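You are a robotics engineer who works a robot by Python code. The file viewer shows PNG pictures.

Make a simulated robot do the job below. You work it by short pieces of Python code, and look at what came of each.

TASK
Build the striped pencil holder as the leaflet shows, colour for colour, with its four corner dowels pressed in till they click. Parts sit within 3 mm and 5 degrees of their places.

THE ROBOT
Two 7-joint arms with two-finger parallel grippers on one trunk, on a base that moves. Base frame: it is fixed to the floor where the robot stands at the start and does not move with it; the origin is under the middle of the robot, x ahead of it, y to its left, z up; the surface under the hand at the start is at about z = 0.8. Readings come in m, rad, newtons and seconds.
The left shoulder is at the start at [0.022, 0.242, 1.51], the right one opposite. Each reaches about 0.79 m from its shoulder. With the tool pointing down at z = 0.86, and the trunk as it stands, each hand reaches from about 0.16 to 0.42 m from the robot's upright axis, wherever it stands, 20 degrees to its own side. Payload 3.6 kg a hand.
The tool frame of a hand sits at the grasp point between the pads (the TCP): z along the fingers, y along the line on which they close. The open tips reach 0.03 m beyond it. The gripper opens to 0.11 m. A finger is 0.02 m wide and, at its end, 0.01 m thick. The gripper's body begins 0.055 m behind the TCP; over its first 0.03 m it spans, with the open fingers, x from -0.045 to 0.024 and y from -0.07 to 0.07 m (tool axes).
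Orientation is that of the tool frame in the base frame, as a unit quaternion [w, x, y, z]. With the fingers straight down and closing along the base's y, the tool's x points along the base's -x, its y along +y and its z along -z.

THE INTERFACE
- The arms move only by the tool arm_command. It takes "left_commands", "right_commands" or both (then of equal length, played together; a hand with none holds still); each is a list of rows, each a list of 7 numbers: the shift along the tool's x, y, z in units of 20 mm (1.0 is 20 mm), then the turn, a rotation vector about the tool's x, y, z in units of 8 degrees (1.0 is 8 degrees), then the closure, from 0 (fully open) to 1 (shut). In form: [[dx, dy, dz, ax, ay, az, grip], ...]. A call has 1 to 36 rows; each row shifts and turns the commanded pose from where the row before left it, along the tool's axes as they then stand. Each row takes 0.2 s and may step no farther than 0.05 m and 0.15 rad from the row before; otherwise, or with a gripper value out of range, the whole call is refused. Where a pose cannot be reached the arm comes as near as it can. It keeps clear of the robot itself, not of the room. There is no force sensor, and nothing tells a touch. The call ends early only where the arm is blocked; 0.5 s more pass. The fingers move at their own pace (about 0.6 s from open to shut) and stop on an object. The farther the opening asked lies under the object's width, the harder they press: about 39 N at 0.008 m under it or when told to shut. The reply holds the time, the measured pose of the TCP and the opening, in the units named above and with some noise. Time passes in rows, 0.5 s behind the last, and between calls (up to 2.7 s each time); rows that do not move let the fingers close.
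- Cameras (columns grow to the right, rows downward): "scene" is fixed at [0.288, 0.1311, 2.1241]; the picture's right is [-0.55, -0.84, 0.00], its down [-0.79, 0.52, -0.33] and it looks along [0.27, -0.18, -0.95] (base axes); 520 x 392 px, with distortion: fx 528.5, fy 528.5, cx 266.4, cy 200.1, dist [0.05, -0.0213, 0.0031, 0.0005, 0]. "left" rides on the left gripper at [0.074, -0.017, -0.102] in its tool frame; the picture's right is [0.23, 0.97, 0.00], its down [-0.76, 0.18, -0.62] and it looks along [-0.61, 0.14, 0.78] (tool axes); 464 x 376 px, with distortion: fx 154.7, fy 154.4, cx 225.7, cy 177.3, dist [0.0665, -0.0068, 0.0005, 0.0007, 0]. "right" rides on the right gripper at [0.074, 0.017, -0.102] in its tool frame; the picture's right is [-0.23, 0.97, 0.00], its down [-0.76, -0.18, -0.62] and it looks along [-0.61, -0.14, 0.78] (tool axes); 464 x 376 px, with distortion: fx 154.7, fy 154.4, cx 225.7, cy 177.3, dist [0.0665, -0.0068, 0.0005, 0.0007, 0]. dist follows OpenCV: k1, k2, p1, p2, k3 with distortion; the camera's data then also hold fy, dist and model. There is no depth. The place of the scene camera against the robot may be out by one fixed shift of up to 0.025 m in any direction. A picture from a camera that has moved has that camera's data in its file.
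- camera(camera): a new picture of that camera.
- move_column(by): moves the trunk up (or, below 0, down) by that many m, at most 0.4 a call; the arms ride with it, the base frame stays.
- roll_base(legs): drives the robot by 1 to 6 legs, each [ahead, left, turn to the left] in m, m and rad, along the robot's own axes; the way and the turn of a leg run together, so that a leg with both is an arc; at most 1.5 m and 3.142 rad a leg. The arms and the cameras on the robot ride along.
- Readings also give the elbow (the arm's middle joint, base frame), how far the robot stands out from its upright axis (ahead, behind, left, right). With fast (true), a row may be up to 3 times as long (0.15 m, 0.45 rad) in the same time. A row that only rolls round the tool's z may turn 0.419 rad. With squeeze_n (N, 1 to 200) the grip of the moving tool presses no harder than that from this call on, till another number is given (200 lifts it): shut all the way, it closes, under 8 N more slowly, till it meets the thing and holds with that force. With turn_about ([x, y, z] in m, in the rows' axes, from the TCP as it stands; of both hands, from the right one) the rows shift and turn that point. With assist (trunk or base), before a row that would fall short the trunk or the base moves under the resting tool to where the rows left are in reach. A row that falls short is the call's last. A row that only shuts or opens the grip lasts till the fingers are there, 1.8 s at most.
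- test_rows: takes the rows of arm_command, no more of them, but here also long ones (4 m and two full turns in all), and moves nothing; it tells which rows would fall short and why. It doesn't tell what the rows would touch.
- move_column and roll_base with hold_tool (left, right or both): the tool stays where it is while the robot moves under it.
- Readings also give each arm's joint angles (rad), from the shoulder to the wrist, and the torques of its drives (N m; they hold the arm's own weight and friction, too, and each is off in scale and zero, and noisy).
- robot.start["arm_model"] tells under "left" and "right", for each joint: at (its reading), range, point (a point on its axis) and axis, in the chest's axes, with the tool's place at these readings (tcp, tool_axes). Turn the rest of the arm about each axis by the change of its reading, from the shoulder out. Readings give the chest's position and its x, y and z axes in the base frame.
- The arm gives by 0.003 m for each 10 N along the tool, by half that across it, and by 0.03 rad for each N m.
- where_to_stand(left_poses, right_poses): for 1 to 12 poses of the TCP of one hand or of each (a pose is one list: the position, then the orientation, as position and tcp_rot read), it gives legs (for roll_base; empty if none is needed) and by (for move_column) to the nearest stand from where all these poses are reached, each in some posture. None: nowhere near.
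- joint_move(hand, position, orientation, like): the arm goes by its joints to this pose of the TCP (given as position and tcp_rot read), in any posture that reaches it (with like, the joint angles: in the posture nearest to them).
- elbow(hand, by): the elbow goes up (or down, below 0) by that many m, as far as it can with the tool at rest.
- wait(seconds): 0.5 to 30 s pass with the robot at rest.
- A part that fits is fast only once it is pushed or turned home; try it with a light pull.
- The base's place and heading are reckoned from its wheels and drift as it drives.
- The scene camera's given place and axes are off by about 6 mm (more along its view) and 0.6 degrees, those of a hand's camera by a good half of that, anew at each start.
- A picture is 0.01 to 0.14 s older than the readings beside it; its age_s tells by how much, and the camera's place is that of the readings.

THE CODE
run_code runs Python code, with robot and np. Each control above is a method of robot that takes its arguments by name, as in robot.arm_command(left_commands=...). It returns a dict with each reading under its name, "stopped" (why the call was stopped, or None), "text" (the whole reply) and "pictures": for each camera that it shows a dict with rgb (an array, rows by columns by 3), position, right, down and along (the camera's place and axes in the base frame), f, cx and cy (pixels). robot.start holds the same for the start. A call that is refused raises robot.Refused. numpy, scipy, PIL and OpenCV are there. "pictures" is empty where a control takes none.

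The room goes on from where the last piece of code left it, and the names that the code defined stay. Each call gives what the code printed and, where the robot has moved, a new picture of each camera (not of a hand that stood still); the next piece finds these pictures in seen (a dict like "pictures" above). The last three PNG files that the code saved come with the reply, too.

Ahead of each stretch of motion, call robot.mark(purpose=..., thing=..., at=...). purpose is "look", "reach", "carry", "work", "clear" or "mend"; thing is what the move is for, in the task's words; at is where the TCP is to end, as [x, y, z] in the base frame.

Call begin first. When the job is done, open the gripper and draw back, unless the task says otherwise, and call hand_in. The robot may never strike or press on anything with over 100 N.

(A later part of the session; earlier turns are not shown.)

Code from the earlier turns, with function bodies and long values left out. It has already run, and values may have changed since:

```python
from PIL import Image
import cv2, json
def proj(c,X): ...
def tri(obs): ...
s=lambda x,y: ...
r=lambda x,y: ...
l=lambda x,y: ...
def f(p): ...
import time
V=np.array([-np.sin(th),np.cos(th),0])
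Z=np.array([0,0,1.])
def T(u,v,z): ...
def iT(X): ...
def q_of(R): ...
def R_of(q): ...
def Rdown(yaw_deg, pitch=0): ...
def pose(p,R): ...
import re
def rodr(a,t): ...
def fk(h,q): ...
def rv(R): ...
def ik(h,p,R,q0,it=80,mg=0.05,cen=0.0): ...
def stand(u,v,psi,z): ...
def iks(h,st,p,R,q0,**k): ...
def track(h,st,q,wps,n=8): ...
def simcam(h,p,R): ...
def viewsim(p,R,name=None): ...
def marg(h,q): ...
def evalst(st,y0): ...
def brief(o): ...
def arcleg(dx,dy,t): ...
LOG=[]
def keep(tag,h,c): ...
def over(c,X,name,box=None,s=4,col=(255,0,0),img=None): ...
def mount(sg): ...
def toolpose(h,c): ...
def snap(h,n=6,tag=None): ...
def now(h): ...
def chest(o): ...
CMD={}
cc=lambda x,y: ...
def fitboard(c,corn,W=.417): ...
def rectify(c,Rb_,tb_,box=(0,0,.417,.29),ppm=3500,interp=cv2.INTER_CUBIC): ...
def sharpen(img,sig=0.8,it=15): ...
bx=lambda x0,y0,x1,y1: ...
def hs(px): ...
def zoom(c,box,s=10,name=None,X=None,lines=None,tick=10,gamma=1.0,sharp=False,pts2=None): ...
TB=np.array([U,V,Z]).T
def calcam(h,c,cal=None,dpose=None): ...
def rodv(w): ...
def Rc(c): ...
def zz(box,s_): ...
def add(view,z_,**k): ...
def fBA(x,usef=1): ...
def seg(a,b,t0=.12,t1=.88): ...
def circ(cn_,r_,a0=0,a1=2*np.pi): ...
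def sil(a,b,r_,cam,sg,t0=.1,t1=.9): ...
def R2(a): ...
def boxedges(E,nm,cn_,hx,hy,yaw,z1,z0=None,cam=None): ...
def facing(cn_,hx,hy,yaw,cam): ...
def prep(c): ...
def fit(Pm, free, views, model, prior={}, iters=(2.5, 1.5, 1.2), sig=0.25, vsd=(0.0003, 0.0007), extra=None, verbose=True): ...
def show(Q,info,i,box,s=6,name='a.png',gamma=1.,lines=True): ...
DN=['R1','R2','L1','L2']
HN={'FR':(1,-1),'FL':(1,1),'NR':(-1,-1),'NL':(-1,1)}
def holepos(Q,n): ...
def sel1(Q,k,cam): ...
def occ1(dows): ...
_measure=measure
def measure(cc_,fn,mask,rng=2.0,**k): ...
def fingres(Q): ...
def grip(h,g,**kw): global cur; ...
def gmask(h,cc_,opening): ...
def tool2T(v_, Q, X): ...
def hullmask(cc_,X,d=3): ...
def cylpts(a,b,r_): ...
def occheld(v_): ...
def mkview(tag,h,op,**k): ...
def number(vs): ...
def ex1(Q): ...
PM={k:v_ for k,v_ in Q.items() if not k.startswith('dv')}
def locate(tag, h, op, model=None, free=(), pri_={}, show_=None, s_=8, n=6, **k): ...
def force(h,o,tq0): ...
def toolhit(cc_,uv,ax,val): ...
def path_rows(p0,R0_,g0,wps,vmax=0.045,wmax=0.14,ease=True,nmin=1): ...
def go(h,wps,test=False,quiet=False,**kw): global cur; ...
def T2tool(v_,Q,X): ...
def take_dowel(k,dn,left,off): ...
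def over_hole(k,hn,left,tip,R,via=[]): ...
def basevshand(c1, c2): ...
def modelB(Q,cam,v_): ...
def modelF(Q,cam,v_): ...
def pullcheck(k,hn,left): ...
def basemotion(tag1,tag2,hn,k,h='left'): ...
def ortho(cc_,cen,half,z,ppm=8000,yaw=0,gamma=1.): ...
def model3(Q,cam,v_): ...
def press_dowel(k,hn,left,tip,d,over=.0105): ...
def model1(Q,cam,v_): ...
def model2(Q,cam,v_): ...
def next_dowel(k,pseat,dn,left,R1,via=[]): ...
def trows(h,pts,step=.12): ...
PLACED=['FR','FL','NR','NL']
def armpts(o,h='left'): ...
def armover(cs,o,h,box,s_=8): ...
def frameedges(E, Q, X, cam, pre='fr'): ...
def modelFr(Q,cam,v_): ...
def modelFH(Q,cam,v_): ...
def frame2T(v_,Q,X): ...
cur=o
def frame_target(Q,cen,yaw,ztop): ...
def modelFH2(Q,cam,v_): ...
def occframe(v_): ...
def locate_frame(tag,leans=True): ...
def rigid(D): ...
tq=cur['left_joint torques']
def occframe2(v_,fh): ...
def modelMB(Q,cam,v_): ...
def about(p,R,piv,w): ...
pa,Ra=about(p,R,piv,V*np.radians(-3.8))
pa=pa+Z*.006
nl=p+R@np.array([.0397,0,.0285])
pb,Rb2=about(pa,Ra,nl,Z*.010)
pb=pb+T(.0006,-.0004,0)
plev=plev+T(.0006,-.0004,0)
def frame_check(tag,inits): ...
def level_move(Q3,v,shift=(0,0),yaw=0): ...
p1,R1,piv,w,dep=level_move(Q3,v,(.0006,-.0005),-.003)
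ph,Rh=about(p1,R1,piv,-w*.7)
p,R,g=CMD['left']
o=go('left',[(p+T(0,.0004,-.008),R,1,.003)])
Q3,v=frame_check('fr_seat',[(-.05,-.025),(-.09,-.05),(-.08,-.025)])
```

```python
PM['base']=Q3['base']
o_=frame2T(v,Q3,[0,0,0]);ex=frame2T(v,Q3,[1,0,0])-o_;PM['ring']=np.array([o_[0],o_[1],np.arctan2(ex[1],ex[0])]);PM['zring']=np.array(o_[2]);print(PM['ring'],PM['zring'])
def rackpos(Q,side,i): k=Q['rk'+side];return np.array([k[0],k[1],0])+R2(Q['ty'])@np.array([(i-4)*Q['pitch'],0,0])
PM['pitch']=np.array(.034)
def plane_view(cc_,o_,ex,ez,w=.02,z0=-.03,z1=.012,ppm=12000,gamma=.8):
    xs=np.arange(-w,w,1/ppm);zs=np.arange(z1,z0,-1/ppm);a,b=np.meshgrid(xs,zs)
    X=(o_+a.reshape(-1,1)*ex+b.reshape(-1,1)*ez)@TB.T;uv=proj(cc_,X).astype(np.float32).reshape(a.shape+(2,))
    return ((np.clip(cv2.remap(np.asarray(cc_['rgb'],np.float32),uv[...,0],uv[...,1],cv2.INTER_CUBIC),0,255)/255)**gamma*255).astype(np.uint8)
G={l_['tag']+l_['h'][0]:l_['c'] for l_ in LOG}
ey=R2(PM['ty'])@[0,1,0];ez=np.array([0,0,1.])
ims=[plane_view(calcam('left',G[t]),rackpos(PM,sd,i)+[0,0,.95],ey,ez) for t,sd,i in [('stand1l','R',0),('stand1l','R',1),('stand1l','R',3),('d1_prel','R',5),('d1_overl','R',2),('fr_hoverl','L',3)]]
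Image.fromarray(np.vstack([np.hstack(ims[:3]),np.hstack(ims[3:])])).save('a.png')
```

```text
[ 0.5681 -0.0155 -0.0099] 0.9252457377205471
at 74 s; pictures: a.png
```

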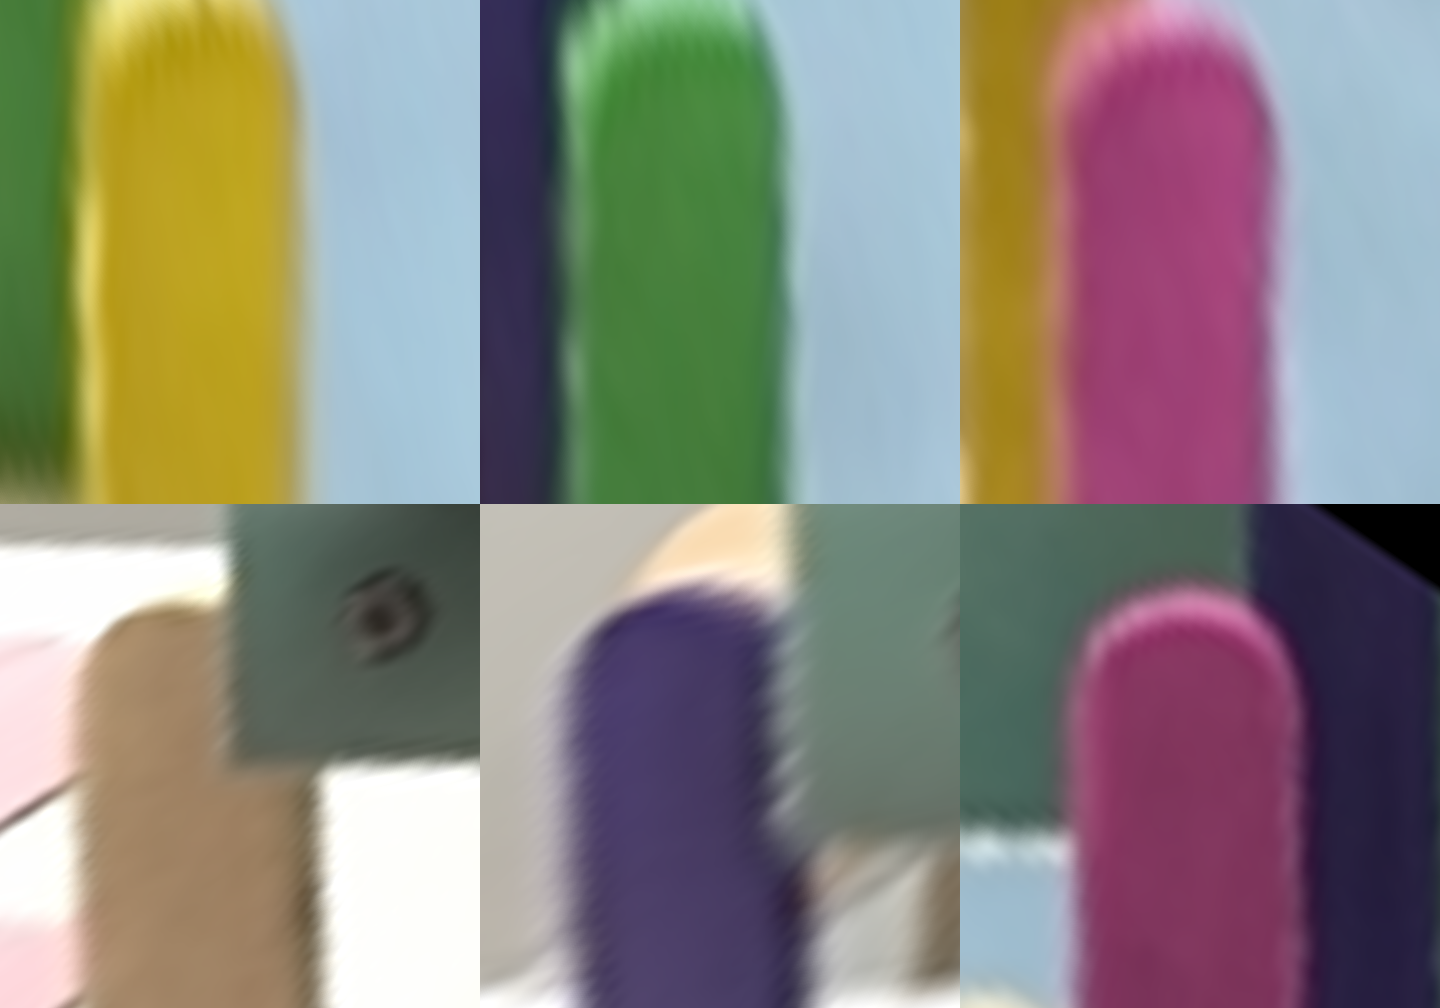

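```python
COL={'L':'GGPKNGPYP','R':'YGPKYNKYK'}
def stickframe(b,t,wdir):
    ez=(t-b)/np.linalg.norm(t-b);ex=wdir-ez*(wdir@ez);ex=ex/np.linalg.norm(ex);return b,np.array([ex,np.cross(ez,ex),ez]).T
def rackstick(Q,nm):
    p=rackpos(Q,nm[0],int(nm[1]));s_=Q['s'+nm]
    return stickframe(p+np.r_[s_[2:4],Q['zm']],p+np.r_[s_[:2],Q['zm']+Q['sl']],R2(Q['ty'])@[0,1,0])
def stickedges(E,nm,Q,fr,cam,z0=.03,z1=None,top=True,bottom=False,nseg=2):
    o_,M=fr;w,t,L=float(Q['sw'])/2,float(Q['stk'])/2,float(Q['sl']);cl=M.T@(cam-o_);z1=L-w if z1 is None else z1
    C=np.array([(w,t),(w,-t),(-w,-t),(-w,t)]);d0=-cl[:2]/np.linalg.norm(cl[:2]);dd=C-cl[:2];ang=np.arctan2(d0[0]*dd[:,1]-d0[1]*dd[:,0],dd@d0)
    W=lambda f:(lambda tt:f(tt)@M.T+o_)
    if np.abs(cl[0])>w or np.abs(cl[1])>t:
        for j,k in enumerate((ang.argmin(),ang.argmax())):
            for m in range(nseg): E['%s_e%d%d'%(nm,j,m)]=W(seg(np.r_[C[k],z0],np.r_[C[k],z1],m/nseg,(m+1)/nseg))
    def arc(zc,sg):
        def f(tt):
            a=.15+tt*(np.pi-.3);n=np.stack([np.cos(a),0*a,sg*np.sin(a)],1);X=n*w+[0,0,zc]
            vis_=((cl-X)*n).sum(1)/np.linalg.norm(cl-X,axis=1);X[:,1]=-np.sign(cl[1])*t*np.tanh(vis_*15);return X
        return W(f)
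    if top: E[nm+'_top']=arc(L-w,1)
    if bottom: E[nm+'_bot']=arc(w,-1)
def obb_stick(Q,fr): o_,M=fr;return (o_+M[:,2]*Q['sl']/2,M,np.array([Q['sw']/2,Q['stk']/2,Q['sl']/2]))
def hidden(X,cam,boxes,mg=.0015):
    h=np.zeros(len(X),bool)
    for c_,M,hs_ in boxes:
        a=(X-c_)@M;b=(cam-c_)@M;d=b-a;d=np.where(np.abs(d)<1e-9,1e-9,d);dist=np.linalg.norm(d,axis=1);e=hs_+mg
        t1=(-e-a)/d;t2=(e-a)/d;tn=np.minimum(t1,t2).max(1);tf=np.maximum(t1,t2).min(1)
        h|=(tf>np.maximum(tn,0)+1e-9)&(tn<1)&(tf*dist>.004)
    return h
_measure2=_measure
def measure(cc_,fn,mask,rng=2.0,**k):
    X=fn(np.linspace(0,1,12))@TB.T;Y=(X-cc_['position'])@Rc(cc_)
    if (Y[:,2]<.02).any() or (((Y[:,0]**2+Y[:,1]**2)/Y[:,2]**2)>9).any(): return None
    r_=_measure2(cc_,fn,mask,rng,**k)
    if r_ is not None and getattr(fn,'boxes',None):
        ok=~hidden(fn(r_[0]),iT(cc_['position']),fn.boxes())
        if ok.sum()<2: return None
        r_=tuple(a[ok] for a in r_)
    return r_
def slotpos(Q,side,j,ring=True):
    # j=0..3 along the side; returns centre of the slot mouth and the direction along the wall
    b=Q['ring'] if ring else Q['base'];n={'B':(1,0),'F':(-1,0),'L':(0,1),'R':(0,-1)}[side];tt=(0,1) if side in 'BF' else (1,0)
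    M=R2(b[2]);return np.r_[b[:2],Q['zring'] if ring else Q['zb']]+M@(np.r_[n,0]*Q['hp']+np.r_[tt,0]*(j-1.5)*.02),M@np.r_[tt,0]
def setstick(Q,nm):
    a,wd=slotpos(Q,nm[1],int(nm[2]),False);b,_=slotpos(Q,nm[1],int(nm[2]),True);s_=Q['s'+nm]
    d=(b-a)/(b-a)[2];bot=a+d*(-.0115+s_[2]);top=bot+d*Q['sl']+np.r_[s_[:2],0];return stickframe(bot,top,wd)
def heldstick(Q,v_):
    h=Q[v_['hs']]  # x,y of the top end, x,y of the lower tip, z of the top end (tool frame)
    t=tool2T(v_,Q,[h[0],h[1],h[4]]);b=tool2T(v_,Q,[h[2],h[3],h[4]+Q['sl']]);wd=tool2T(v_,Q,[1,0,0])-tool2T(v_,Q,[0,0,0])
    return stickframe(b,t,wd)
def scene_boxes(Q,v_):
    B={}
    for nm in v_.get('racked',[]): B['s'+nm]=obb_stick(Q,rackstick(Q,nm))
    for nm in v_.get('set',[]): B['s'+nm]=obb_stick(Q,setstick(Q,nm))
    if 'hs' in v_: B['held']=obb_stick(Q,heldstick(Q,v_))
    for n in v_.get('dow',DN): B['dw'+n]=(np.r_[Q['st'+n],.872],np.eye(3),np.array([.004,.004,.052]))
    for n in v_.get('placed',[]): B['pd'+n]=(np.r_[holepos(Q,n)[:2],.877],np.eye(3),np.array([.004,.004,.052]))
    if v_.get('ring'):
        for sd in 'BFLR':
            c_=(slotpos(Q,sd,1)[0]+slotpos(Q,sd,2)[0])/2-[0,0,.004];B['ring'+sd]=(c_,R2(Q['ring'][2]),np.array([.0075,.0554,.004] if sd in 'BF' else [.0554,.0075,.004]))
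    return B
def modelS(Q,cam,v_):
    E=model3(Q,cam,v_)
    if v_.get('ring'):
        f=Q['ring'];frameedges(E,Q,lambda X:X@R2(f[2]).T+[f[0],f[1],Q['zring']],cam,'ring')
        for n in HN: E.pop('psh'+n,None);E.pop('ringh'+n,None)
    for side in 'LR':   # long rack edges in pieces
        for k in [k for k in E if re.match('rk%s[tb][13]'%side,k)]:
            f=E.pop(k)
            for m in range(3): E[k+'_%d'%m]=(lambda t,f=f,m=m:f((t+m)/3*1.25-.125))
    for nm in v_.get('use',v_.get('racked',[])): stickedges(E,'s'+nm,Q,rackstick(Q,nm),cam)
    for nm in v_.get('useset',[]): stickedges(E,'s'+nm,Q,setstick(Q,nm),cam,z0=.015)
    if 'hs' in v_: stickedges(E,'held',Q,heldstick(Q,v_),cam,z0=.009,z1=.128,top=False,bottom=v_.get('tip',True))
    cache={}
    def boxes(k):
        if 'B' not in cache: cache['B']=scene_boxes(Q,v_)
        return [b for n,b in cache['B'].items() if not(k.startswith(n) or (k.startswith('ring') and n.startswith('ring')) or (k[:4]=='hole' and n=='pd'+k[4:]) or (k[:2]=='sh' and n=='dw'+k[2:]) or (k[:3]=='psh' and n=='pd'+k[3:]))]
    for k in list(E):
        f=E[k];g_=(lambda t,f=f:f(t));g_.boxes=(lambda k=k:boxes(k));E[k]=g_
    return E
ALL=[s_+str(i) for s_ in 'LR' for i in range(9)]
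PM.update(sl=np.array(.15),sw=np.array(.018),stk=np.array(.002),pitch=np.array(.034))
for n in ALL: PM['s'+n]=np.zeros(4)
Rs_=[n for n in ALL if n[0]=='R'];Ls_=[n for n in ALL if n[0]=='L']
def sview(tag,op,use,**k): v=mkview(tag,'left',op,racked=ALL,use=use,nobase=1,**k);return v
ims=[]
for tag,op,use in (('d1_hover',.11,Rs_),('d1_over',.009,Rs_),('fr_hover',.037,Ls_)):
    v=sview(tag,op,use,dow=[]);cc_=calcam('left',v['c']);E=modelS(PM,iT(cc_['position']),v)
    ims.append(zoom(cc_,(230,0,464,240) if use is Rs_ else (0,0,234,240),2.2,lines=[E[k](np.linspace(0,1,12))@TB.T for k in E if re.match('s[LR]',k)]))
Image.fromarray(np.hstack(ims)).save('a.png')
```

```text
at 74 s; pictures: a.png
```

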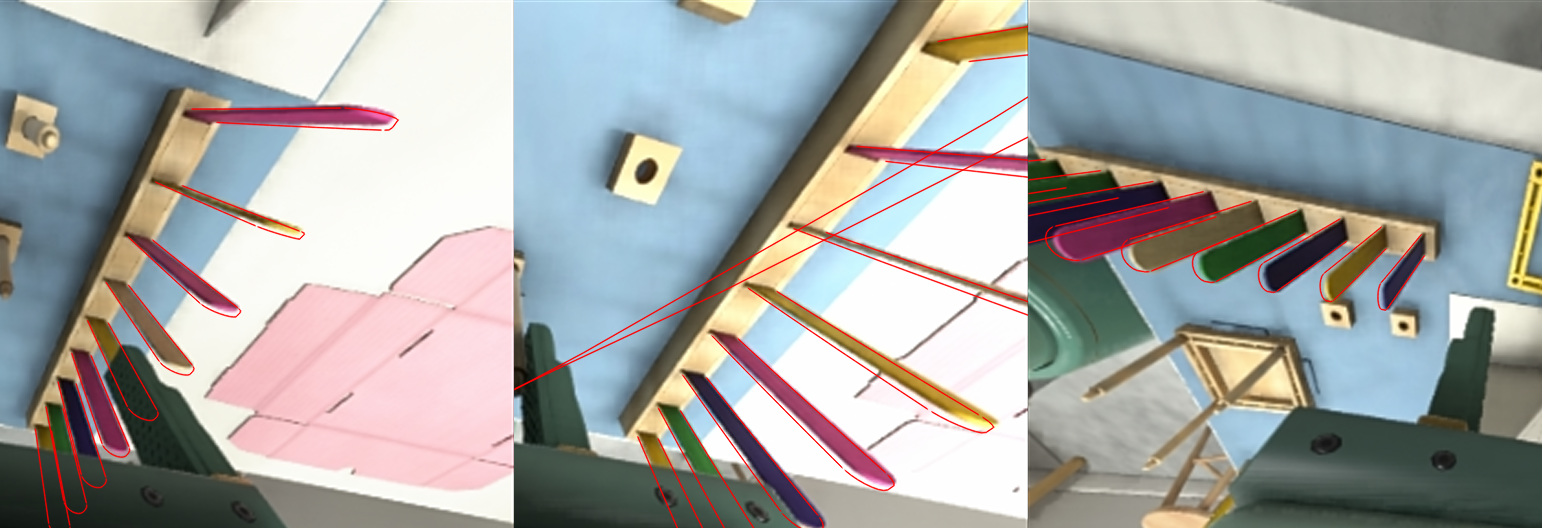

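```python
for n in ALL: PM['s'+n]=np.array([.0022,0,0,0])
t0=time.time()
VW=number([sview('stand1',.11,Rs_),sview('d1_hover',.11,ALL),sview('d1_pre',.031,Rs_),sview('d1_over',.009,ALL,dow=['R2','L1','L2'],held='h1'),sview('d2_pre',.031,Rs_,dow=['R2','L1','L2']),sview('fr_hover',.037,Ls_,dow=[]),sview('fr_up',.015,Ls_,dow=[]),sview('d4_pre',.031,Ls_,dow=['L2'])])
pr={'s'+n:(np.array([.002,0,0,0]),[.002,.002,.0004,.0004]) for n in ALL}
Q,info=fit(PM,['sl','sw','stk','pitch','rkL','rkR']+['s'+n for n in ALL],VW,modelS,pr,iters=(2,1.3,1.0),vsd=(.0008,.0015));print(time.time()-t0)
Image.fromarray(np.hstack([show(Q,info,1,(230,0,464,240),3,None),show(Q,info,5,(0,0,234,240),3,None)])).save('a.png')
```

```text
sl       149.17 +- 0.1
sw       17.14 +- 0.06
stk      1.71 +- 0.03
pitch    33.91 +- 0.04
rkL      [647.46 181.46] +- [0.1  0.09]
rkR      [ 639.88 -217.33] +- [0.07 0.07]
sL0      [ 2.07 -0.17  0.07 -0.02] +- [0.8  0.88 0.29 0.27]
sL1      [ 1.39  0.73  0.16 -0.14] +- [0.5  0.53 0.26 0.27]
sL2      [ 2.2  -0.39 -0.1  -0.02] +- [0.34 0.19 0.22 0.2 ]
sL3      [ 1.39 -0.42  0.12  0.2 ] +- [0.27 0.21 0.21 0.21]
sL4      [3.97 1.22 0.46 0.23] +- [0.26 0.2  0.23 0.22]
sL5      [ 2.65  0.3  -0.03  0.01] +- [0.28 0.22 0.35 0.25]
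sL6      [ 2.03  0.02 -0.22 -0.06] +- [0.22 0.17 0.22 0.19]
sL7      [ 3.74  1.18 -0.19  0.14] +- [0.21 0.18 0.3  0.24]
sL8      [2.41 0.45 0.12 0.33] +- [0.25 0.15 0.26 0.18]
sR0      [ 0.94 -1.31 -0.02 -0.02] +- [0.38 0.31 0.32 0.26]
sR1      [ 0.92 -1.15  0.08  0.05] +- [0.34 0.28 0.3  0.26]
sR2      [ 2.01 -0.14 -0.07 -0.05] +- [0.23 0.21 0.25 0.25]
sR3      [ 1.89 -0.08 -0.02 -0.06] +- [0.18 0.2  0.21 0.26]
sR4      [2.28 0.15 0.   0.08] +- [0.14 0.21 0.16 0.25]
sR5      [ 2.22 -0.2  -0.05  0.  ] +- [0.14 0.18 0.15 0.24]
sR6      [ 2.33 -0.01  0.06  0.12] +- [0.14 0.19 0.14 0.24]
sR7      [2.4  0.34 0.04 0.13] +- [0.16 0.24 0.16 0.25]
sR8      [2.44 0.2  0.08 0.12] +- [0.21 0.21 0.2  0.3 ]
dv0      [-0.27  1.35  0.2   2.44  2.64 -0.63] +- [0.31 0.27 0.4  0.86 0.87 0.51]
dv1      [ 1.11 -0.35  1.51 -0.15  2.09 -1.14] +- [0.09 0.1  0.13 0.5  0.58 0.24]
dv2      [ 0.1   0.65 -0.05  1.31  0.82  0.28] +- [0.05 0.06 0.09 0.4  0.59 0.28]
dv3      [ 0.4  -0.24 -0.39  0.82  1.99 -1.83] +- [0.07 0.11 0.07 0.52 0.56 0.25]
dv4      [ 0.32  0.31 -0.16 -0.9   0.3   0.16] +- [0.07 0.11 0.19 0.91 0.71 0.55]
dv5      [-0.03  0.17  0.63  0.1  -0.68 -1.21] +- [0.22 0.28 0.32 0.89 0.82 0.67]
dv6      [-0.35 -0.85 -0.8   0.15 -0.3  -1.21] +- [0.22 0.28 0.31 0.9  0.82 0.67]
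dv7      [ 0.13  0.72  0.86 -0.81 -0.47  1.58] +- [0.08 0.1  0.18 0.76 0.81 0.69]
n [629, 1324, 1019, 1338, 795, 695, 696, 287] med|r| [0.11, 0.1, 0.09, 0.08, 0.08, 0.12, 0.12, 0.12]
55.687947034835815
at 74 s; pictures: a.png
```

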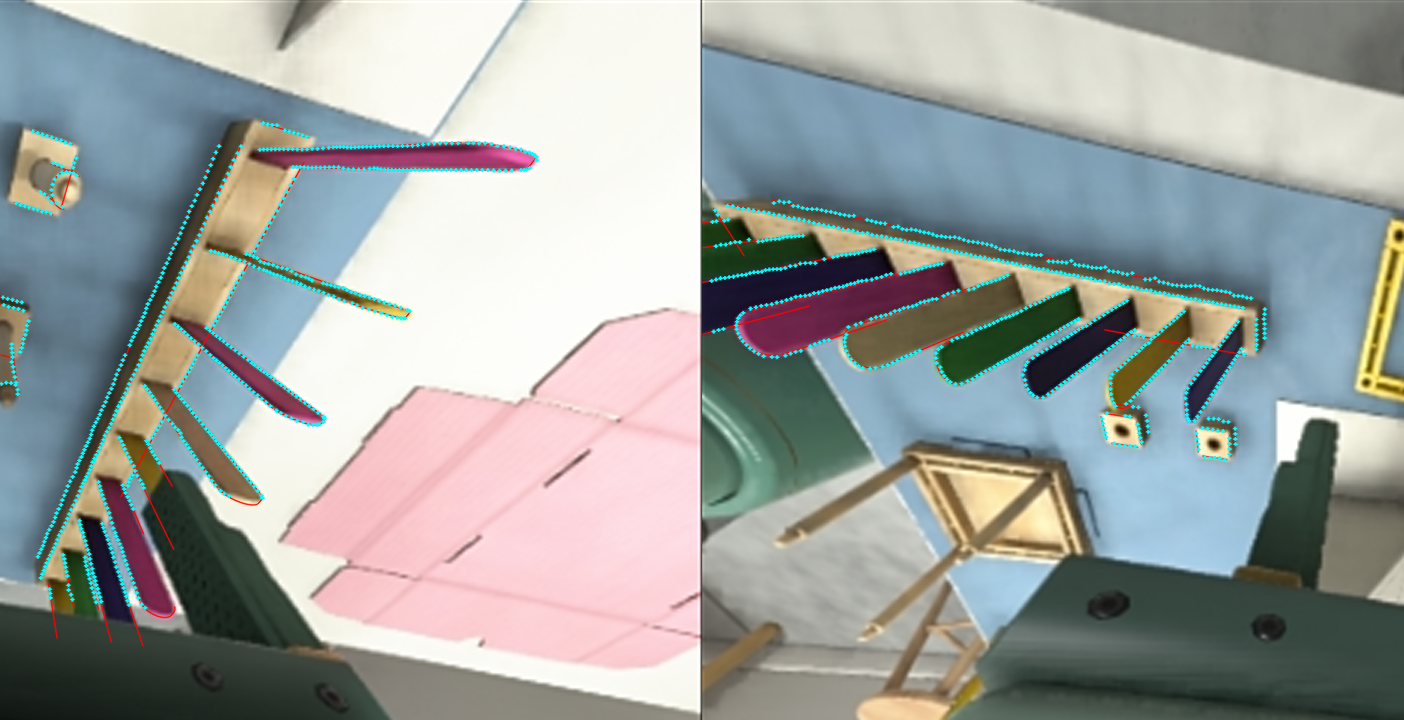

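```python
for k in ['sl','sw','stk','pitch','rkL','rkR']+['s'+n for n in ALL]: PM[k]=Q[k]
PM['sl']=np.array(.1495)
RACKED=list(ALL);SET=[];NAME={'K':'pink','P':'purple','G':'green','Y':'yellow'}
RP=Rdown(-90+np.degrees(float(PM['ty'])));GO=1-.016/.11;XO=.003
def thing(nm): return NAME[COL[nm[0]][int(nm[1])]]+' stick'
def near(nm,k=2): return [n for n in RACKED if n[0]==nm[0] and abs(int(n[1])-int(nm[1]))<=k+2]
def viewS(tag,op,use=(),useset=(),**k):
    snap('left',8,tag);return number([mkview(tag,'left',op,dow=[],placed=PLACED,ring=True,racked=list(RACKED),set=list(SET),use=list(use),useset=list(useset),**k)])
def fitS(vv,free,pr={},iters=(2.5,1.5,1.1)):
    Q,info=fit(PM,free,vv,modelS,pr,iters=iters,vsd=(.0012,.002),verbose=False)
    print(vv[0]['tag'],'dv',np.round(iT(Q['dv0'][:3])*1000,1),np.round(iT(Q['dv0'][3:])*1000,1),'n',len(info['rs'][0]),'med',np.median(np.abs(info['rs'][0])).round(2),{f_:np.round(Q[f_]*1000,1).tolist() for f_ in free})
    return Q,info
def holderprior(): return {'base':(PM['base'],[.0007,.0007,.006]),'ring':(PM['ring'],[.0007,.0007,.006])}
def pickpose(nm): p=rackpos(PM,nm[0],int(nm[1]));return T(p[0]+.0003,p[1]+XO,float(PM['zm']+PM['sl'])+.010)
def reach_stick(nm,lead,test=False):
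    pg=pickpose(nm);wp=lead+[(pg+Z*.036,RP,GO,.04),(pg,RP,GO,.018)]
    r_=go('left',wp,test=True)
    if test or 'every row' not in r_[1]: print(r_);return None
    robot.mark(purpose='reach',thing=thing(nm),at=[float(x) for x in pg]);go('left',wp)
    vv=viewS('p_'+nm,.016,use=near(nm));Q,info=fitS(vv,['base','ring'],holderprior())
    off=(iT(pg)-tool2T(vv[0],Q,[0,0,0]));print('off',np.round(off*1000,1));return off,Q,info
p,R,g=CMD['left']
robot.mark(purpose='clear',thing='yellow frame',at=[float(x) for x in p+Z*.045])
o=grip('left',.72)
lead=[(p+Z*.02,R,.72,.02),(p+T(.02,-.01,.055),Rdown(-91),.78,.04),(T(.76,-.17,1.005),RP,GO)]
off,Q,info=reach_stick('R8',lead)
show(Q,info,0,(0,0,464,240),3,'a.png');
```

```text
grip 0.72 open 0.0307 stopped None t 74.5
left rows 13 t 77.6 stop None [] at [ 0.7775 -0.2179  0.9655] err [ 1.7 -0.8 -0.8] deg [ 0.14 -0.07 -0.16] open 0.0162 q [ 0.54  0.4   0.03  0.62  0.76 -1.45 -0.42]
Traceback (most recent call last):
  File "code64", line 32, in measure
    X=fn(np.linspace(0,1,12))@TB.T;Y=(X-cc_['position'])@Rc(cc_)
      ~~^^^^^^^^^^^^^^^^^^^^^
  File "code64", line 79, in <lambda>
    f=E[k];g_=(lambda t,f=f:f(t));g_.boxes=(lambda k=k:boxes(k));E[k]=g_
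                            ~^^^
  File "code50", line 11, in <lambda>
    W=lambda f:(lambda t:X(f(t)))
                         ~^^^^^^
  File "code64", line 65, in <lambda>
    f=Q['ring'];frameedges(E,Q,lambda X:X@R2(f[2]).T+[f[0],f[1],Q['zring']],cam,'ring')
                                             ~^^^
TypeError: 'function' object is not subscriptable
at 78 s; pictures: scene, left
```

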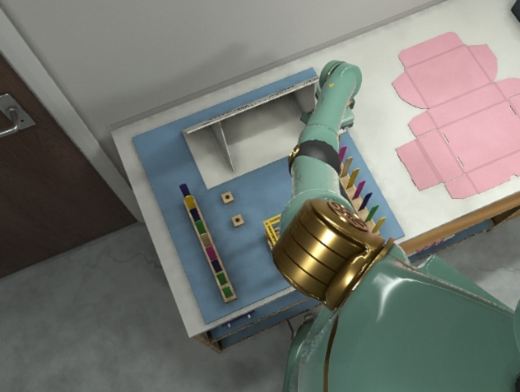

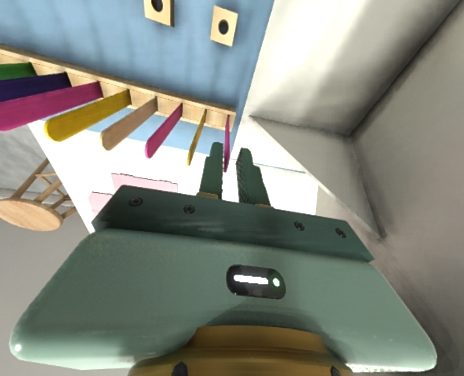

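```python
def modelS(Q,cam,v_):
    E=model3(Q,cam,v_)
    if v_.get('ring'):
        rg=Q['ring'];frameedges(E,Q,lambda X:X@R2(rg[2]).T+[rg[0],rg[1],Q['zring']],cam,'ring')
        for n in HN: E.pop('psh'+n,None);E.pop('ringh'+n,None)
    for side in 'LR':
        for k in [k for k in E if re.match('rk%s[tb][13]'%side,k)]:
            f=E.pop(k)
            for m in range(3): E[k+'_%d'%m]=(lambda t,f=f,m=m:f((t+m)/3*1.25-.125))
    for nm in v_.get('use',v_.get('racked',[])): stickedges(E,'s'+nm,Q,rackstick(Q,nm),cam)
    for nm in v_.get('useset',[]): stickedges(E,'s'+nm,Q,setstick(Q,nm),cam,z0=.015)
    if 'hs' in v_: stickedges(E,'held',Q,heldstick(Q,v_),cam,z0=.009,z1=.128,top=False,bottom=v_.get('tip',True))
    cache={}
    def boxes(k):
        if 'B' not in cache: cache['B']=scene_boxes(Q,v_)
        return [b for n,b in cache['B'].items() if not(k.startswith(n) or (k.startswith('ring') and n.startswith('ring')) or (k[:4]=='hole' and n=='pd'+k[4:]) or (k[:2]=='sh' and n=='dw'+k[2:]) or (k[:3]=='psh' and n=='pd'+k[3:]))]
    for k in list(E):
        g_=(lambda t,f=E[k]:f(t));g_.boxes=(lambda k=k:boxes(k));E[k]=g_
    return E
nm='R8';pg=pickpose(nm)
vv=viewS('p_'+nm,.016,use=near(nm));Q,info=fitS(vv,[])
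off=(iT(pg)-tool2T(vv[0],Q,[0,0,0]));print('off',np.round(off*1000,1))
show(Q,info,0,(90,0,300,200),6,'a.png');
```

```text
p_R8 dv [2.  1.1 0.1] [-0.1 12.  -4. ] n 692 med 0.2 {}
off [-3.6 -0.3  0.7]
at 78 s; pictures: a.png
```

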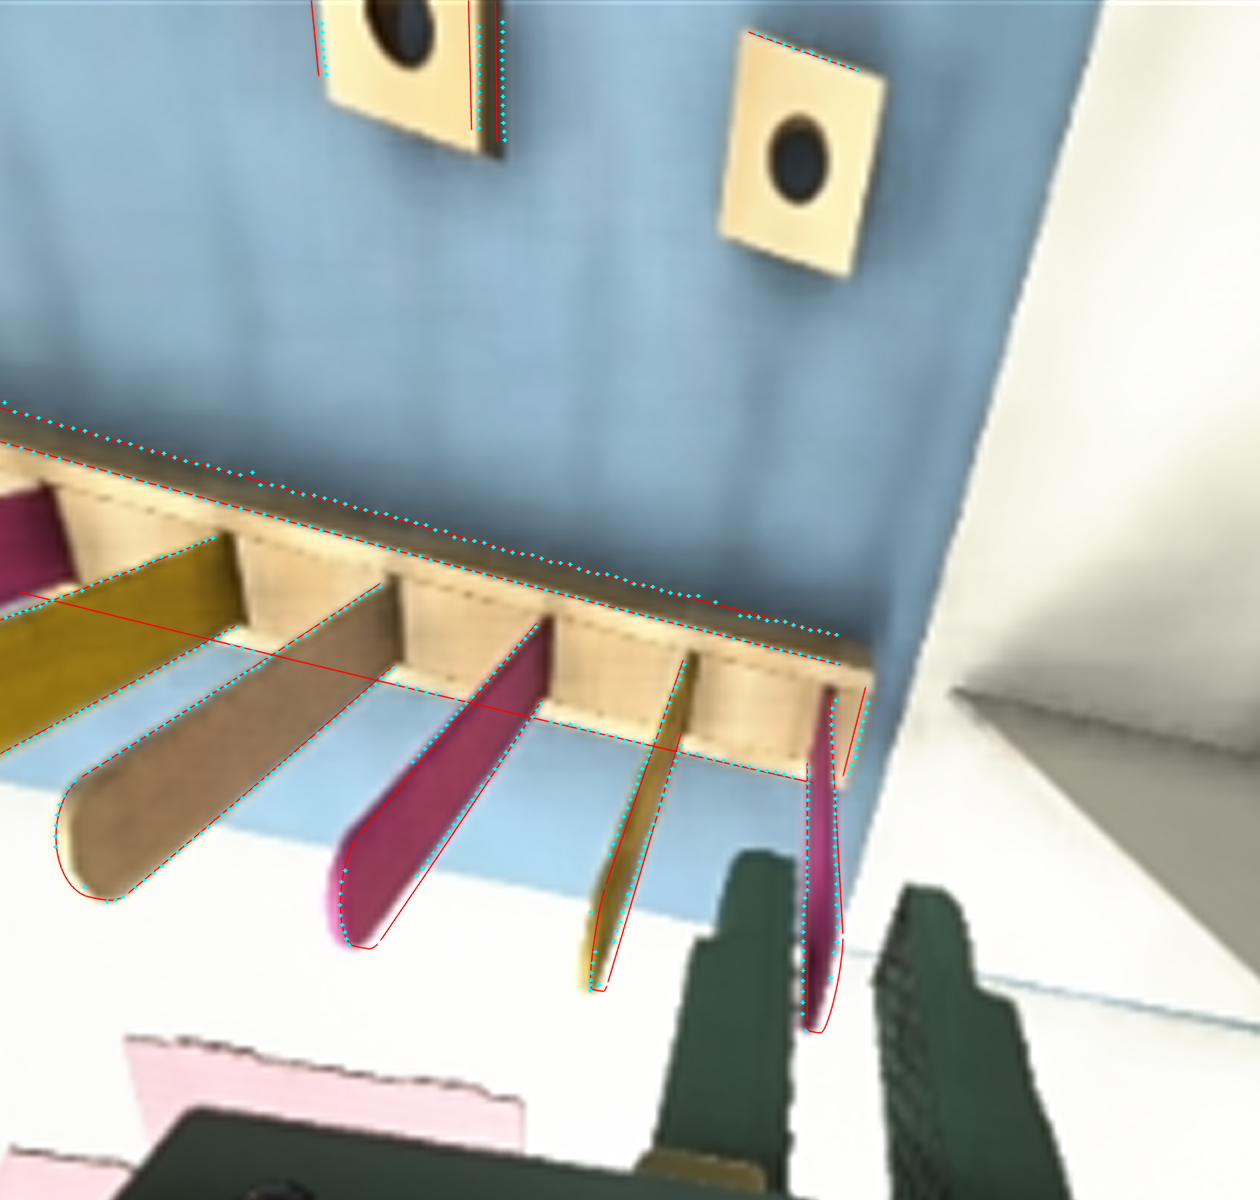

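```python
vv[0]['use']=[];Q,info=fitS(vv,[]);dv0=Q['dv0'].copy()
vv[0]['use']=near(nm)
for u0 in (0.,-.002):
    for n in near(nm): PM['s'+n][0]=u0
    Q,info=fitS(vv,['s'+n for n in near(nm)],{'s'+n:(np.array([0,0,0,0]),[.003,.001,.0003,.0003]) for n in near(nm)})
show(Q,info,0,(90,0,300,200),6,'a.png');off=(iT(pg)-tool2T(vv[0],Q,[0,0,0]));print('off',np.round(off*1000,1))
```

```text
p_R8 dv [-1.3  1.1  0.2] [-0.7 -0.7 -1.1] n 348 med 0.11 {}
p_R8 dv [-1.4  1.   0.2] [ 0.3 -1.1 -0.8] n 733 med 0.09 {'sR4': [-0.0, 0.3, -0.0, 0.2], 'sR5': [-0.2, 0.2, -0.1, 0.1], 'sR6': [-2.2, 0.3, -0.1, 0.1], 'sR7': [-2.2, 0.1, 0.0, 0.0], 'sR8': [-2.0, 0.8, -0.1, -0.0]}
p_R8 dv [-1.3  1.   0.1] [ 0.4 -0.7 -1.1] n 688 med 0.09 {'sR4': [-3.1, 0.3, 0.2, -0.2], 'sR5': [-0.2, 0.2, -0.1, 0.1], 'sR6': [-2.1, 0.3, -0.1, 0.1], 'sR7': [-2.2, 0.1, -0.0, 0.0], 'sR8': [-2.0, 0.7, -0.1, -0.0]}
off [-0.4 -0.2  0.7]
at 78 s; pictures: a.png
```

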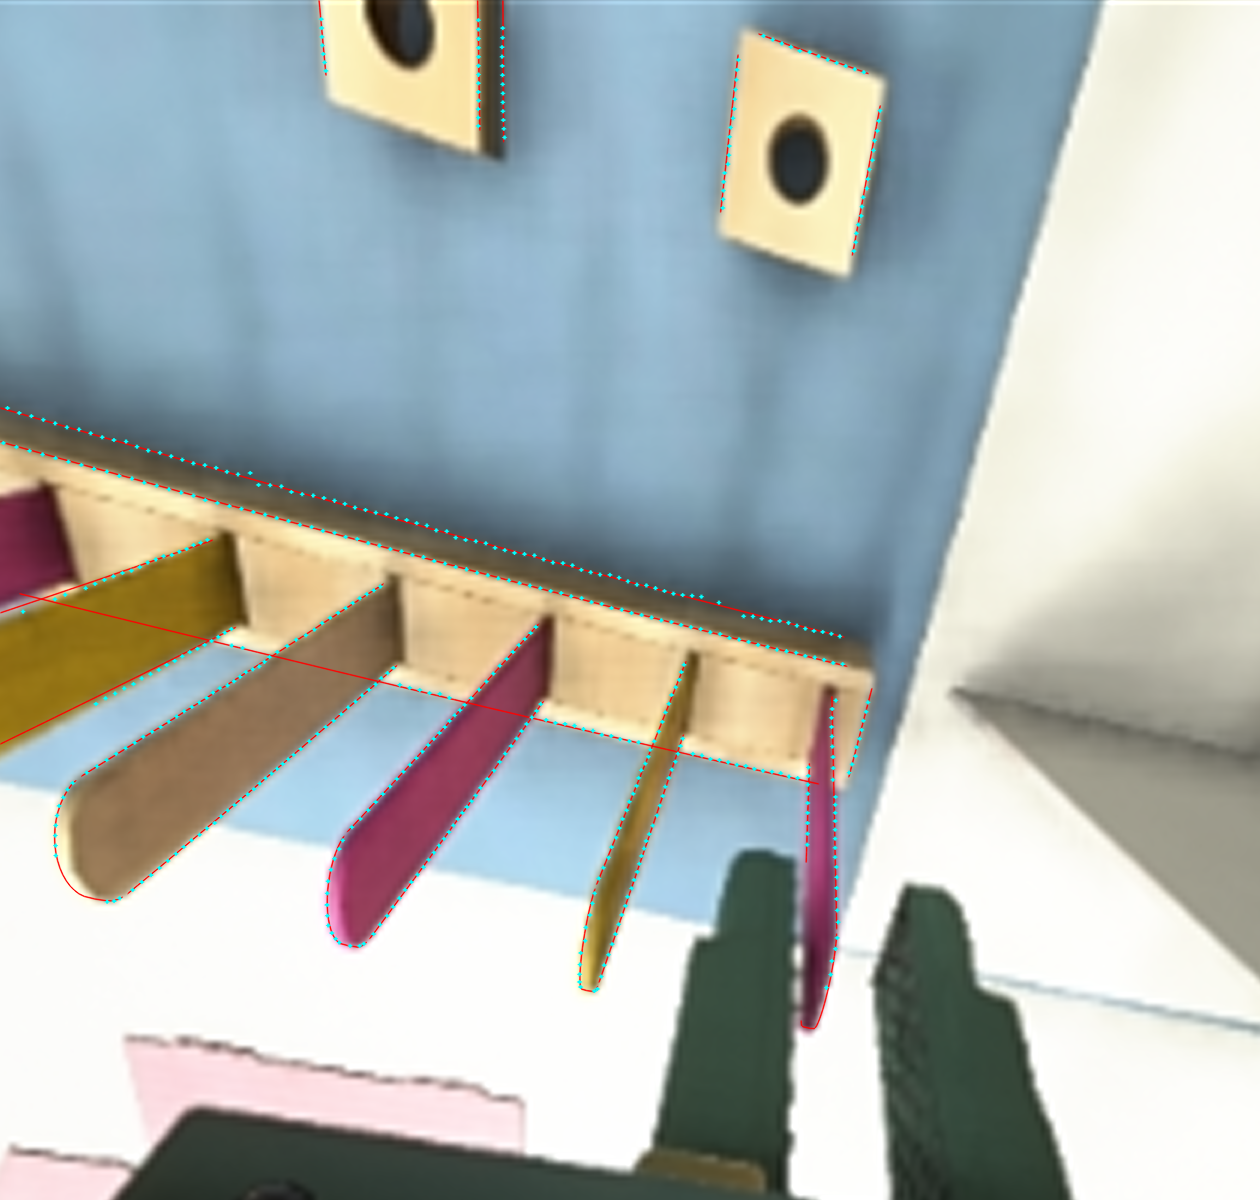

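```python
for n in ALL: PM['s'+n]=np.zeros(4)
def grip_stick(nm,off):
    global cur
    p,R,g=CMD['left'];d=T(off[0],off[1],0) if np.hypot(off[0],off[1])>.0009 else None
    rows=([] if d is None else path_rows(p,R,g,[(p+d,R,g)]))+[[0,0,0,0,0,0,1]]
    o=robot.arm_command(left_commands=rows);cur=o;CMD['left']=(p if d is None else p+d,R,1);print('open',o['left_opening'],o['stopped'])
    vv=viewS('g_'+nm,.002,use=[]);Q,info=fitS(vv,['base','ring'],holderprior())
    tip=T2tool(vv[0],Q,rackpos(PM,nm[0],int(nm[1]))+[0,0,float(PM['zm'])]);print('tip in tool',np.round(tip*1000,1))
    RACKED.remove(nm);PM['hs']=np.array([tip[0]+.0003,0,tip[0],0,tip[2]-PM['sl']]);PM['hs0']=PM['hs'].copy()
def sdf(X,box): c_,M,hs_=box;q=np.abs((X-c_)@M)-hs_;return np.linalg.norm(np.maximum(q,0),axis=1)+np.minimum(q.max(1),0)
def clearance(wps,skip=0):
    B=scene_boxes(PM,dict(racked=RACKED,set=SET,dow=[],placed=PLACED,ring=True))
    for sd in 'LR': B['rack'+sd]=(np.r_[PM['rk'+sd],.82],R2(PM['ty']),np.array([.1455,.015,.0125]))
    for n in DN: B['st'+n]=(np.r_[PM['st'+n],.8155],np.eye(3),np.array([.013,.013,.009]))
    h=PM['hs'];zs=np.linspace(0,1,30);Xt=np.vstack([np.stack([h[2]+dx+0*zs,0*zs,h[4]+PM['sl']-(.004 if dx else 0)-zs*.14],1) for dx in (-.009,0,.009)])
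    out=[];p0,R0_=CMD['left'][:2]
    for w in wps:
        best=(9,None)
        for f_ in np.linspace(0,1,25):
            X=(p0+(w[0]-p0)*f_+Xt@(R0_@rodv(rv(R0_.T@w[1])*f_)).T)@TB
            for n,b in B.items(): best=min(best,(round(float(sdf(X,b).min())*1000,1),n))
        out.append(best);p0,R0_=w[:2]
    return out[skip:]
def slotpose(Q,side,j,ztip,lat=0.):
    # tool pose that puts the held stick on the slot's line with its tip at height ztip
    a,wd=slotpos(Q,side,j,False);b,_=slotpos(Q,side,j,True);d=(b-a)/np.linalg.norm(b-a);h=Q['hs']
    tipt=np.array([h[2],h[3],h[4]+Q['sl']]);_,Mt=stickframe(tipt,np.array([h[0],h[1],h[4]]),np.array([1.,0,0]));_,Mw=stickframe(a,b,wd)
    R=TB@Mw@Mt.T;return (a+d*(ztip-a[2])/d[2]+wd*lat)@TB.T-R@tipt,R
def hoverfit(tag,side,j,tip=True):
    vv=viewS(tag,.002,hs='hs',tip=tip);h0=PM['hs0']
    pr=holderprior();pr['hs']=(h0,[.0006,.0002,.0005,.0012,.0002])
    vv0=number([{k:x for k,x in vv[0].items()}]);Q,info=fitS(vv,['base','ring','zring','hs'],{**pr,'zring':(PM['zring'],.0005)},iters=(2.2,1.4,1.0))
    o_,M=heldstick(Q,vv[0]);res=[]
    for ring in (True,False):
        c_,wd=slotpos(Q,side,j,ring);X=o_+M[:,2]*(c_[2]-o_[2])/M[2,2];e=c_-X;res.append(e);print('  %s slot - axis: along %.1f across %.1f mm'%('ring' if ring else 'base',e@wd*1000,e@np.cross([0,0,1],wd)*1000),end='')
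    yawerr=np.arcsin(np.cross(M[:,0],wd)[2]);print('  tip z %.4f  yaw %.1f deg'%(o_[2],np.degrees(yawerr)))
    for k in ('base','ring','hs'): PM[k]=Q[k]
    return Q,info,vv[0],o_
def delta_to(Q,v_,side,j,ztip):
    # commanded pose that moves the measured tool pose onto the slot's line
    p,R=v_['c']['tool'];d=Q['dv0'];pm=p+d[:3];Rm=rodv(d[3:])@R;pt,Rt=slotpose(Q,side,j,ztip);pc,Rcm,_=CMD['left']
    return pc+(pt-pm),Rt@Rm.T@Rcm
def carry_stick(nm,side,j,via,lat=0.,test=False):
    p,R,g=CMD['left'];sg=1 if nm[0]=='R' else -1;ph,Rh=slotpose(PM,side,j,.9315,lat)
    wp=[(p+Z*.022,R,1,.011),(p+Z*.036,R,1,.02),(p+T(0,sg*.04,.062),R,1,.03)]+[(T(*a[:3]),Rdown(a[3]),1,.045) for a in via]+[(ph+Z*.014,Rh,1,.035),(ph,Rh,1,.014)]
    cl=clearance(wp,1);r_=go('left',wp,test=True);print(cl,r_)
    if test or 'every row' not in r_[1] or min(c_[0] for c_ in cl)<2: return None
    robot.mark(purpose='carry',thing=thing(nm),at=[float(x) for x in ph-Z*.1185]);go('left',wp)
    return hoverfit('h_'+nm,side,j)
grip_stick('R8',off)
Q,info,v_,tp=carry_stick('R8','B',0,[(.66,-.085,1.10,-91)])
Image.fromarray(np.hstack([show(Q,info,0,(140,50,290,200),5,None),zoom(v_['c'],(205,95,255,145),15)])).save('a.png')
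```

```text
open 0.0006 None
g_R8 dv [-0.6  1.   0.2] [-0.7 -1.2 -1.6] n 356 med 0.11 {'base': [566.7, -15.1, -17.4], 'ring': [568.1, -15.5, -9.9]}
tip in tool [ -5.1   0.  159.2]
[(-3.3, 'rackR'), (9, None), (9, None), (9, None), (6.3, 'ringB')] (12, 'every row is in reach')
Traceback (most recent call last):
  File "code69", line 52, in <module>
    Q,info,v_,tp=carry_stick('R8','B',0,[(.66,-.085,1.10,-91)])
    ^^^^^^^^^^^^
TypeError: cannot unpack non-iterable NoneType object
at 78 s; pictures: scene, left
```

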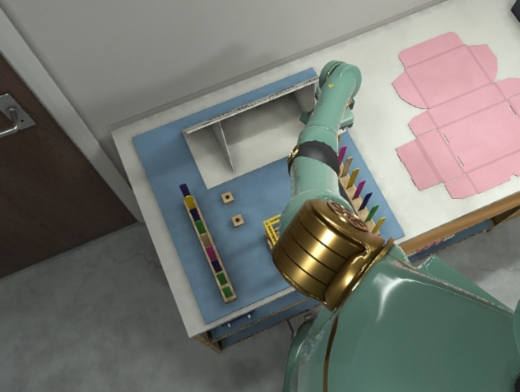

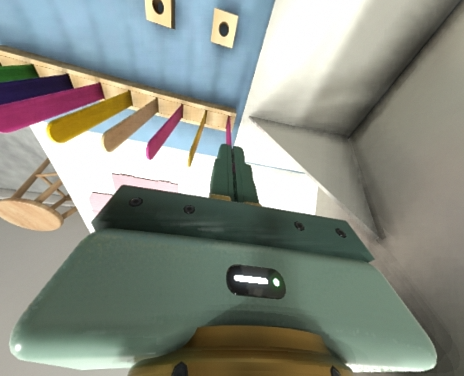

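```python
def clearance(wps,skip=0):
    B=scene_boxes(PM,dict(racked=RACKED,set=SET,dow=[],placed=PLACED,ring=True))
    for sd in 'LR': B['rack'+sd]=(np.r_[PM['rk'+sd],.82],R2(PM['ty']),np.array([.1455,.015,.0125]))
    for n in DN: B['st'+n]=(np.r_[PM['st'+n],.8155],np.eye(3),np.array([.013,.013,.009]))
    h=PM['hs'];zs=np.linspace(0,1,30);Xt=np.vstack([np.stack([h[2]+dx+0*zs,0*zs,h[4]+PM['sl']-(.006 if dx else 0)-zs*.14],1) for dx in (-.009,0,.009)])
    out=[];p0,R0_=CMD['left'][:2]
    for w in wps:
        best=(99,'')
        for f_ in np.linspace(0,1,25):
            X=(p0+(w[0]-p0)*f_+Xt@(R0_@rodv(rv(R0_.T@w[1])*f_)).T)@TB
            for n,b in B.items(): best=min(best,(round(float(sdf(X,b).min())*1000,1),n))
        out.append(best);p0,R0_=w[:2]
    return out[2:]
vv=number([mkview('g_R8','left',.002,dow=[],racked=list(RACKED),use=[],hs='hs',tip=False,nobase=1)])
Q,info=fitS(vv,['hs'],{'hs':(PM['hs0'],[.002,.0002,.0004,.0004,.0002])});print(info['sd']['hs']*1000)
G={l_['tag']+l_['h'][0]:l_['c'] for l_ in LOG}
Image.fromarray(np.hstack([zoom(G['p_R8l'],(205,105,255,205),10,gamma=.6),zoom(G['g_R8l'],(205,105,255,205),10,gamma=.6),show(Q,info,0,(205,105,255,205),10,None,gamma=.6)])).save('b.png')
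print(iT(G['p_R8l']['tool'][0]),iT(G['g_R8l']['tool'][0]),np.degrees(iT(rv(G['g_R8l']['tool'][1]@RP.T))))
```

```text
g_R8 dv [-0.6  1.   0.2] [-0.7 -1.2 -1.6] n 388 med 0.11 {'hs': [-3.8, 0.0, -5.1, 0.2, 9.7]}
[0.9534 0.1904 0.389  0.2195 0.2   ]
[ 0.7775 -0.2179  0.9655] [ 0.7764 -0.2164  0.9658] [ 0.186   0.1447 -0.1399]
at 78 s; pictures: b.png
```

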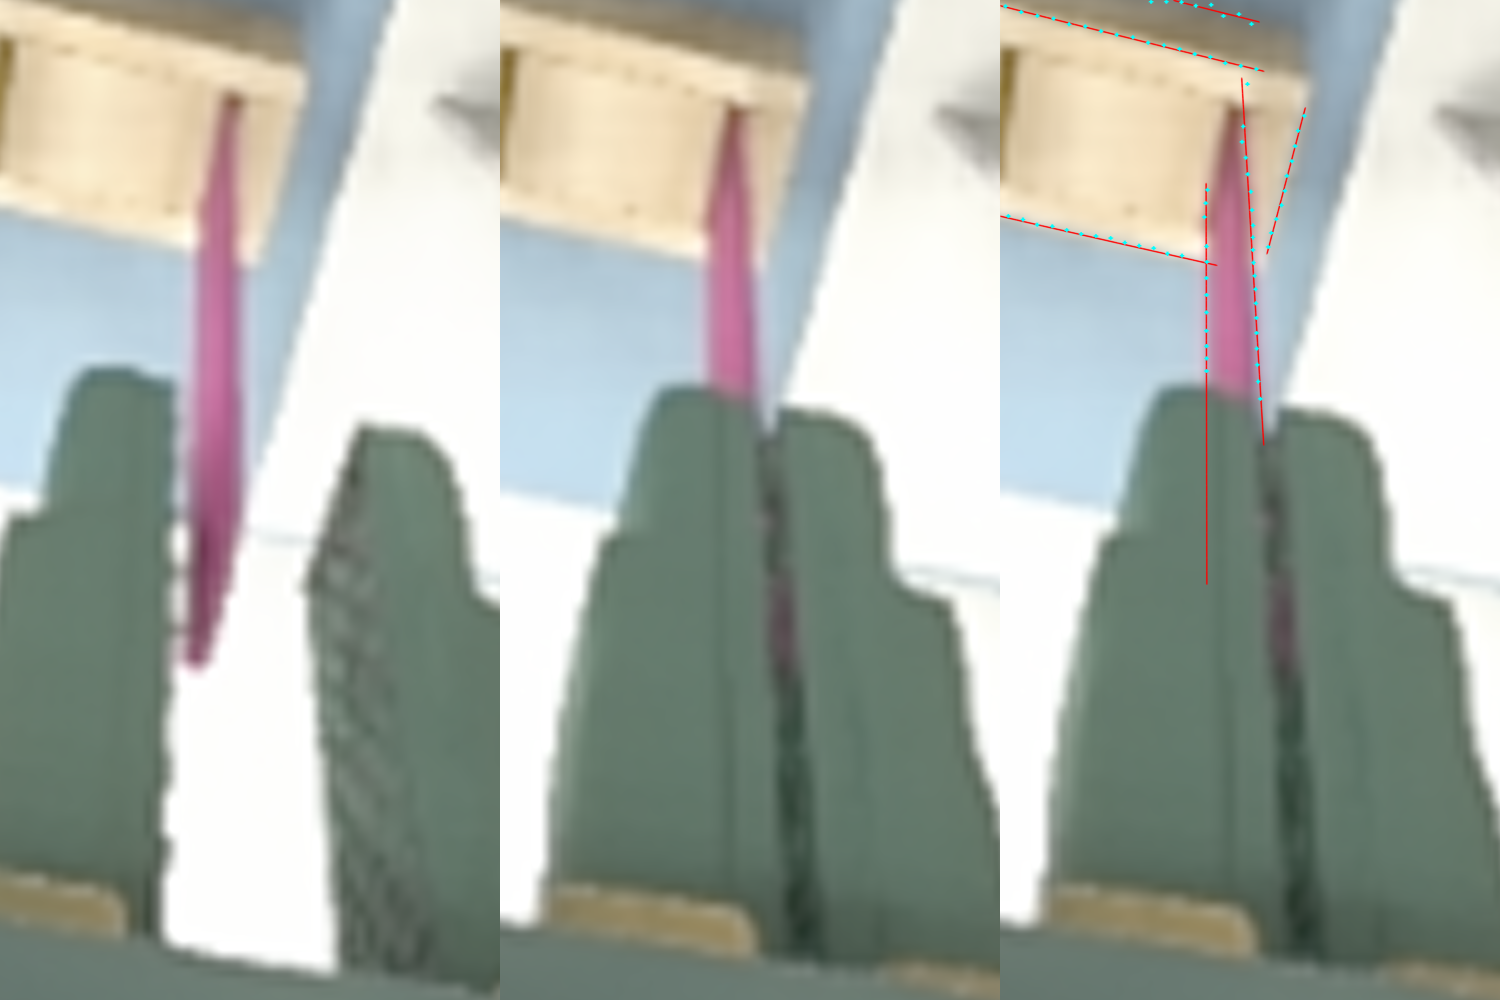

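```python
PM['hs0'][0]=-.003;PM['hs']=PM['hs0'].copy()
Q,info,v_,tp=carry_stick('R8','B',0,[(.66,-.085,1.10,-91)])
Image.fromarray(np.hstack([show(Q,info,0,(140,50,290,200),5,None),zoom(v_['c'],(205,95,255,145),15)])).save('a.png')
```

```text
[(10.7, 'rackR'), (35.9, 'sR7'), (17.7, 'pdFR'), (6.3, 'ringB')] (12, 'every row is in reach')
left rows 12 t 81.0 stop None [] at [ 0.6177 -0.044   1.092 ] err [-0.6 -0.9  1.3] deg [0.29 0.02 0.06] open 0.0006 q [-0.37  0.26  0.42  2.14  1.31 -2.41  0.24]
h_R8 dv [ 0.6  0.1 -1.3] [ 0.3 -0.7  1.3] n 663 med 0.09 {'base': [566.8, -15.6, -18.3], 'ring': [568.0, -15.2, -5.5], 'zring': 925.8, 'hs': [-3.2, -0.1, -5.2, 0.7, 9.7]}
  ring slot - axis: along 0.4 across 0.8 mm  base slot - axis: along -1.2 across 1.3 mm  tip z 0.9314  yaw -0.2 deg
at 81 s; pictures: scene, left, a.png
```

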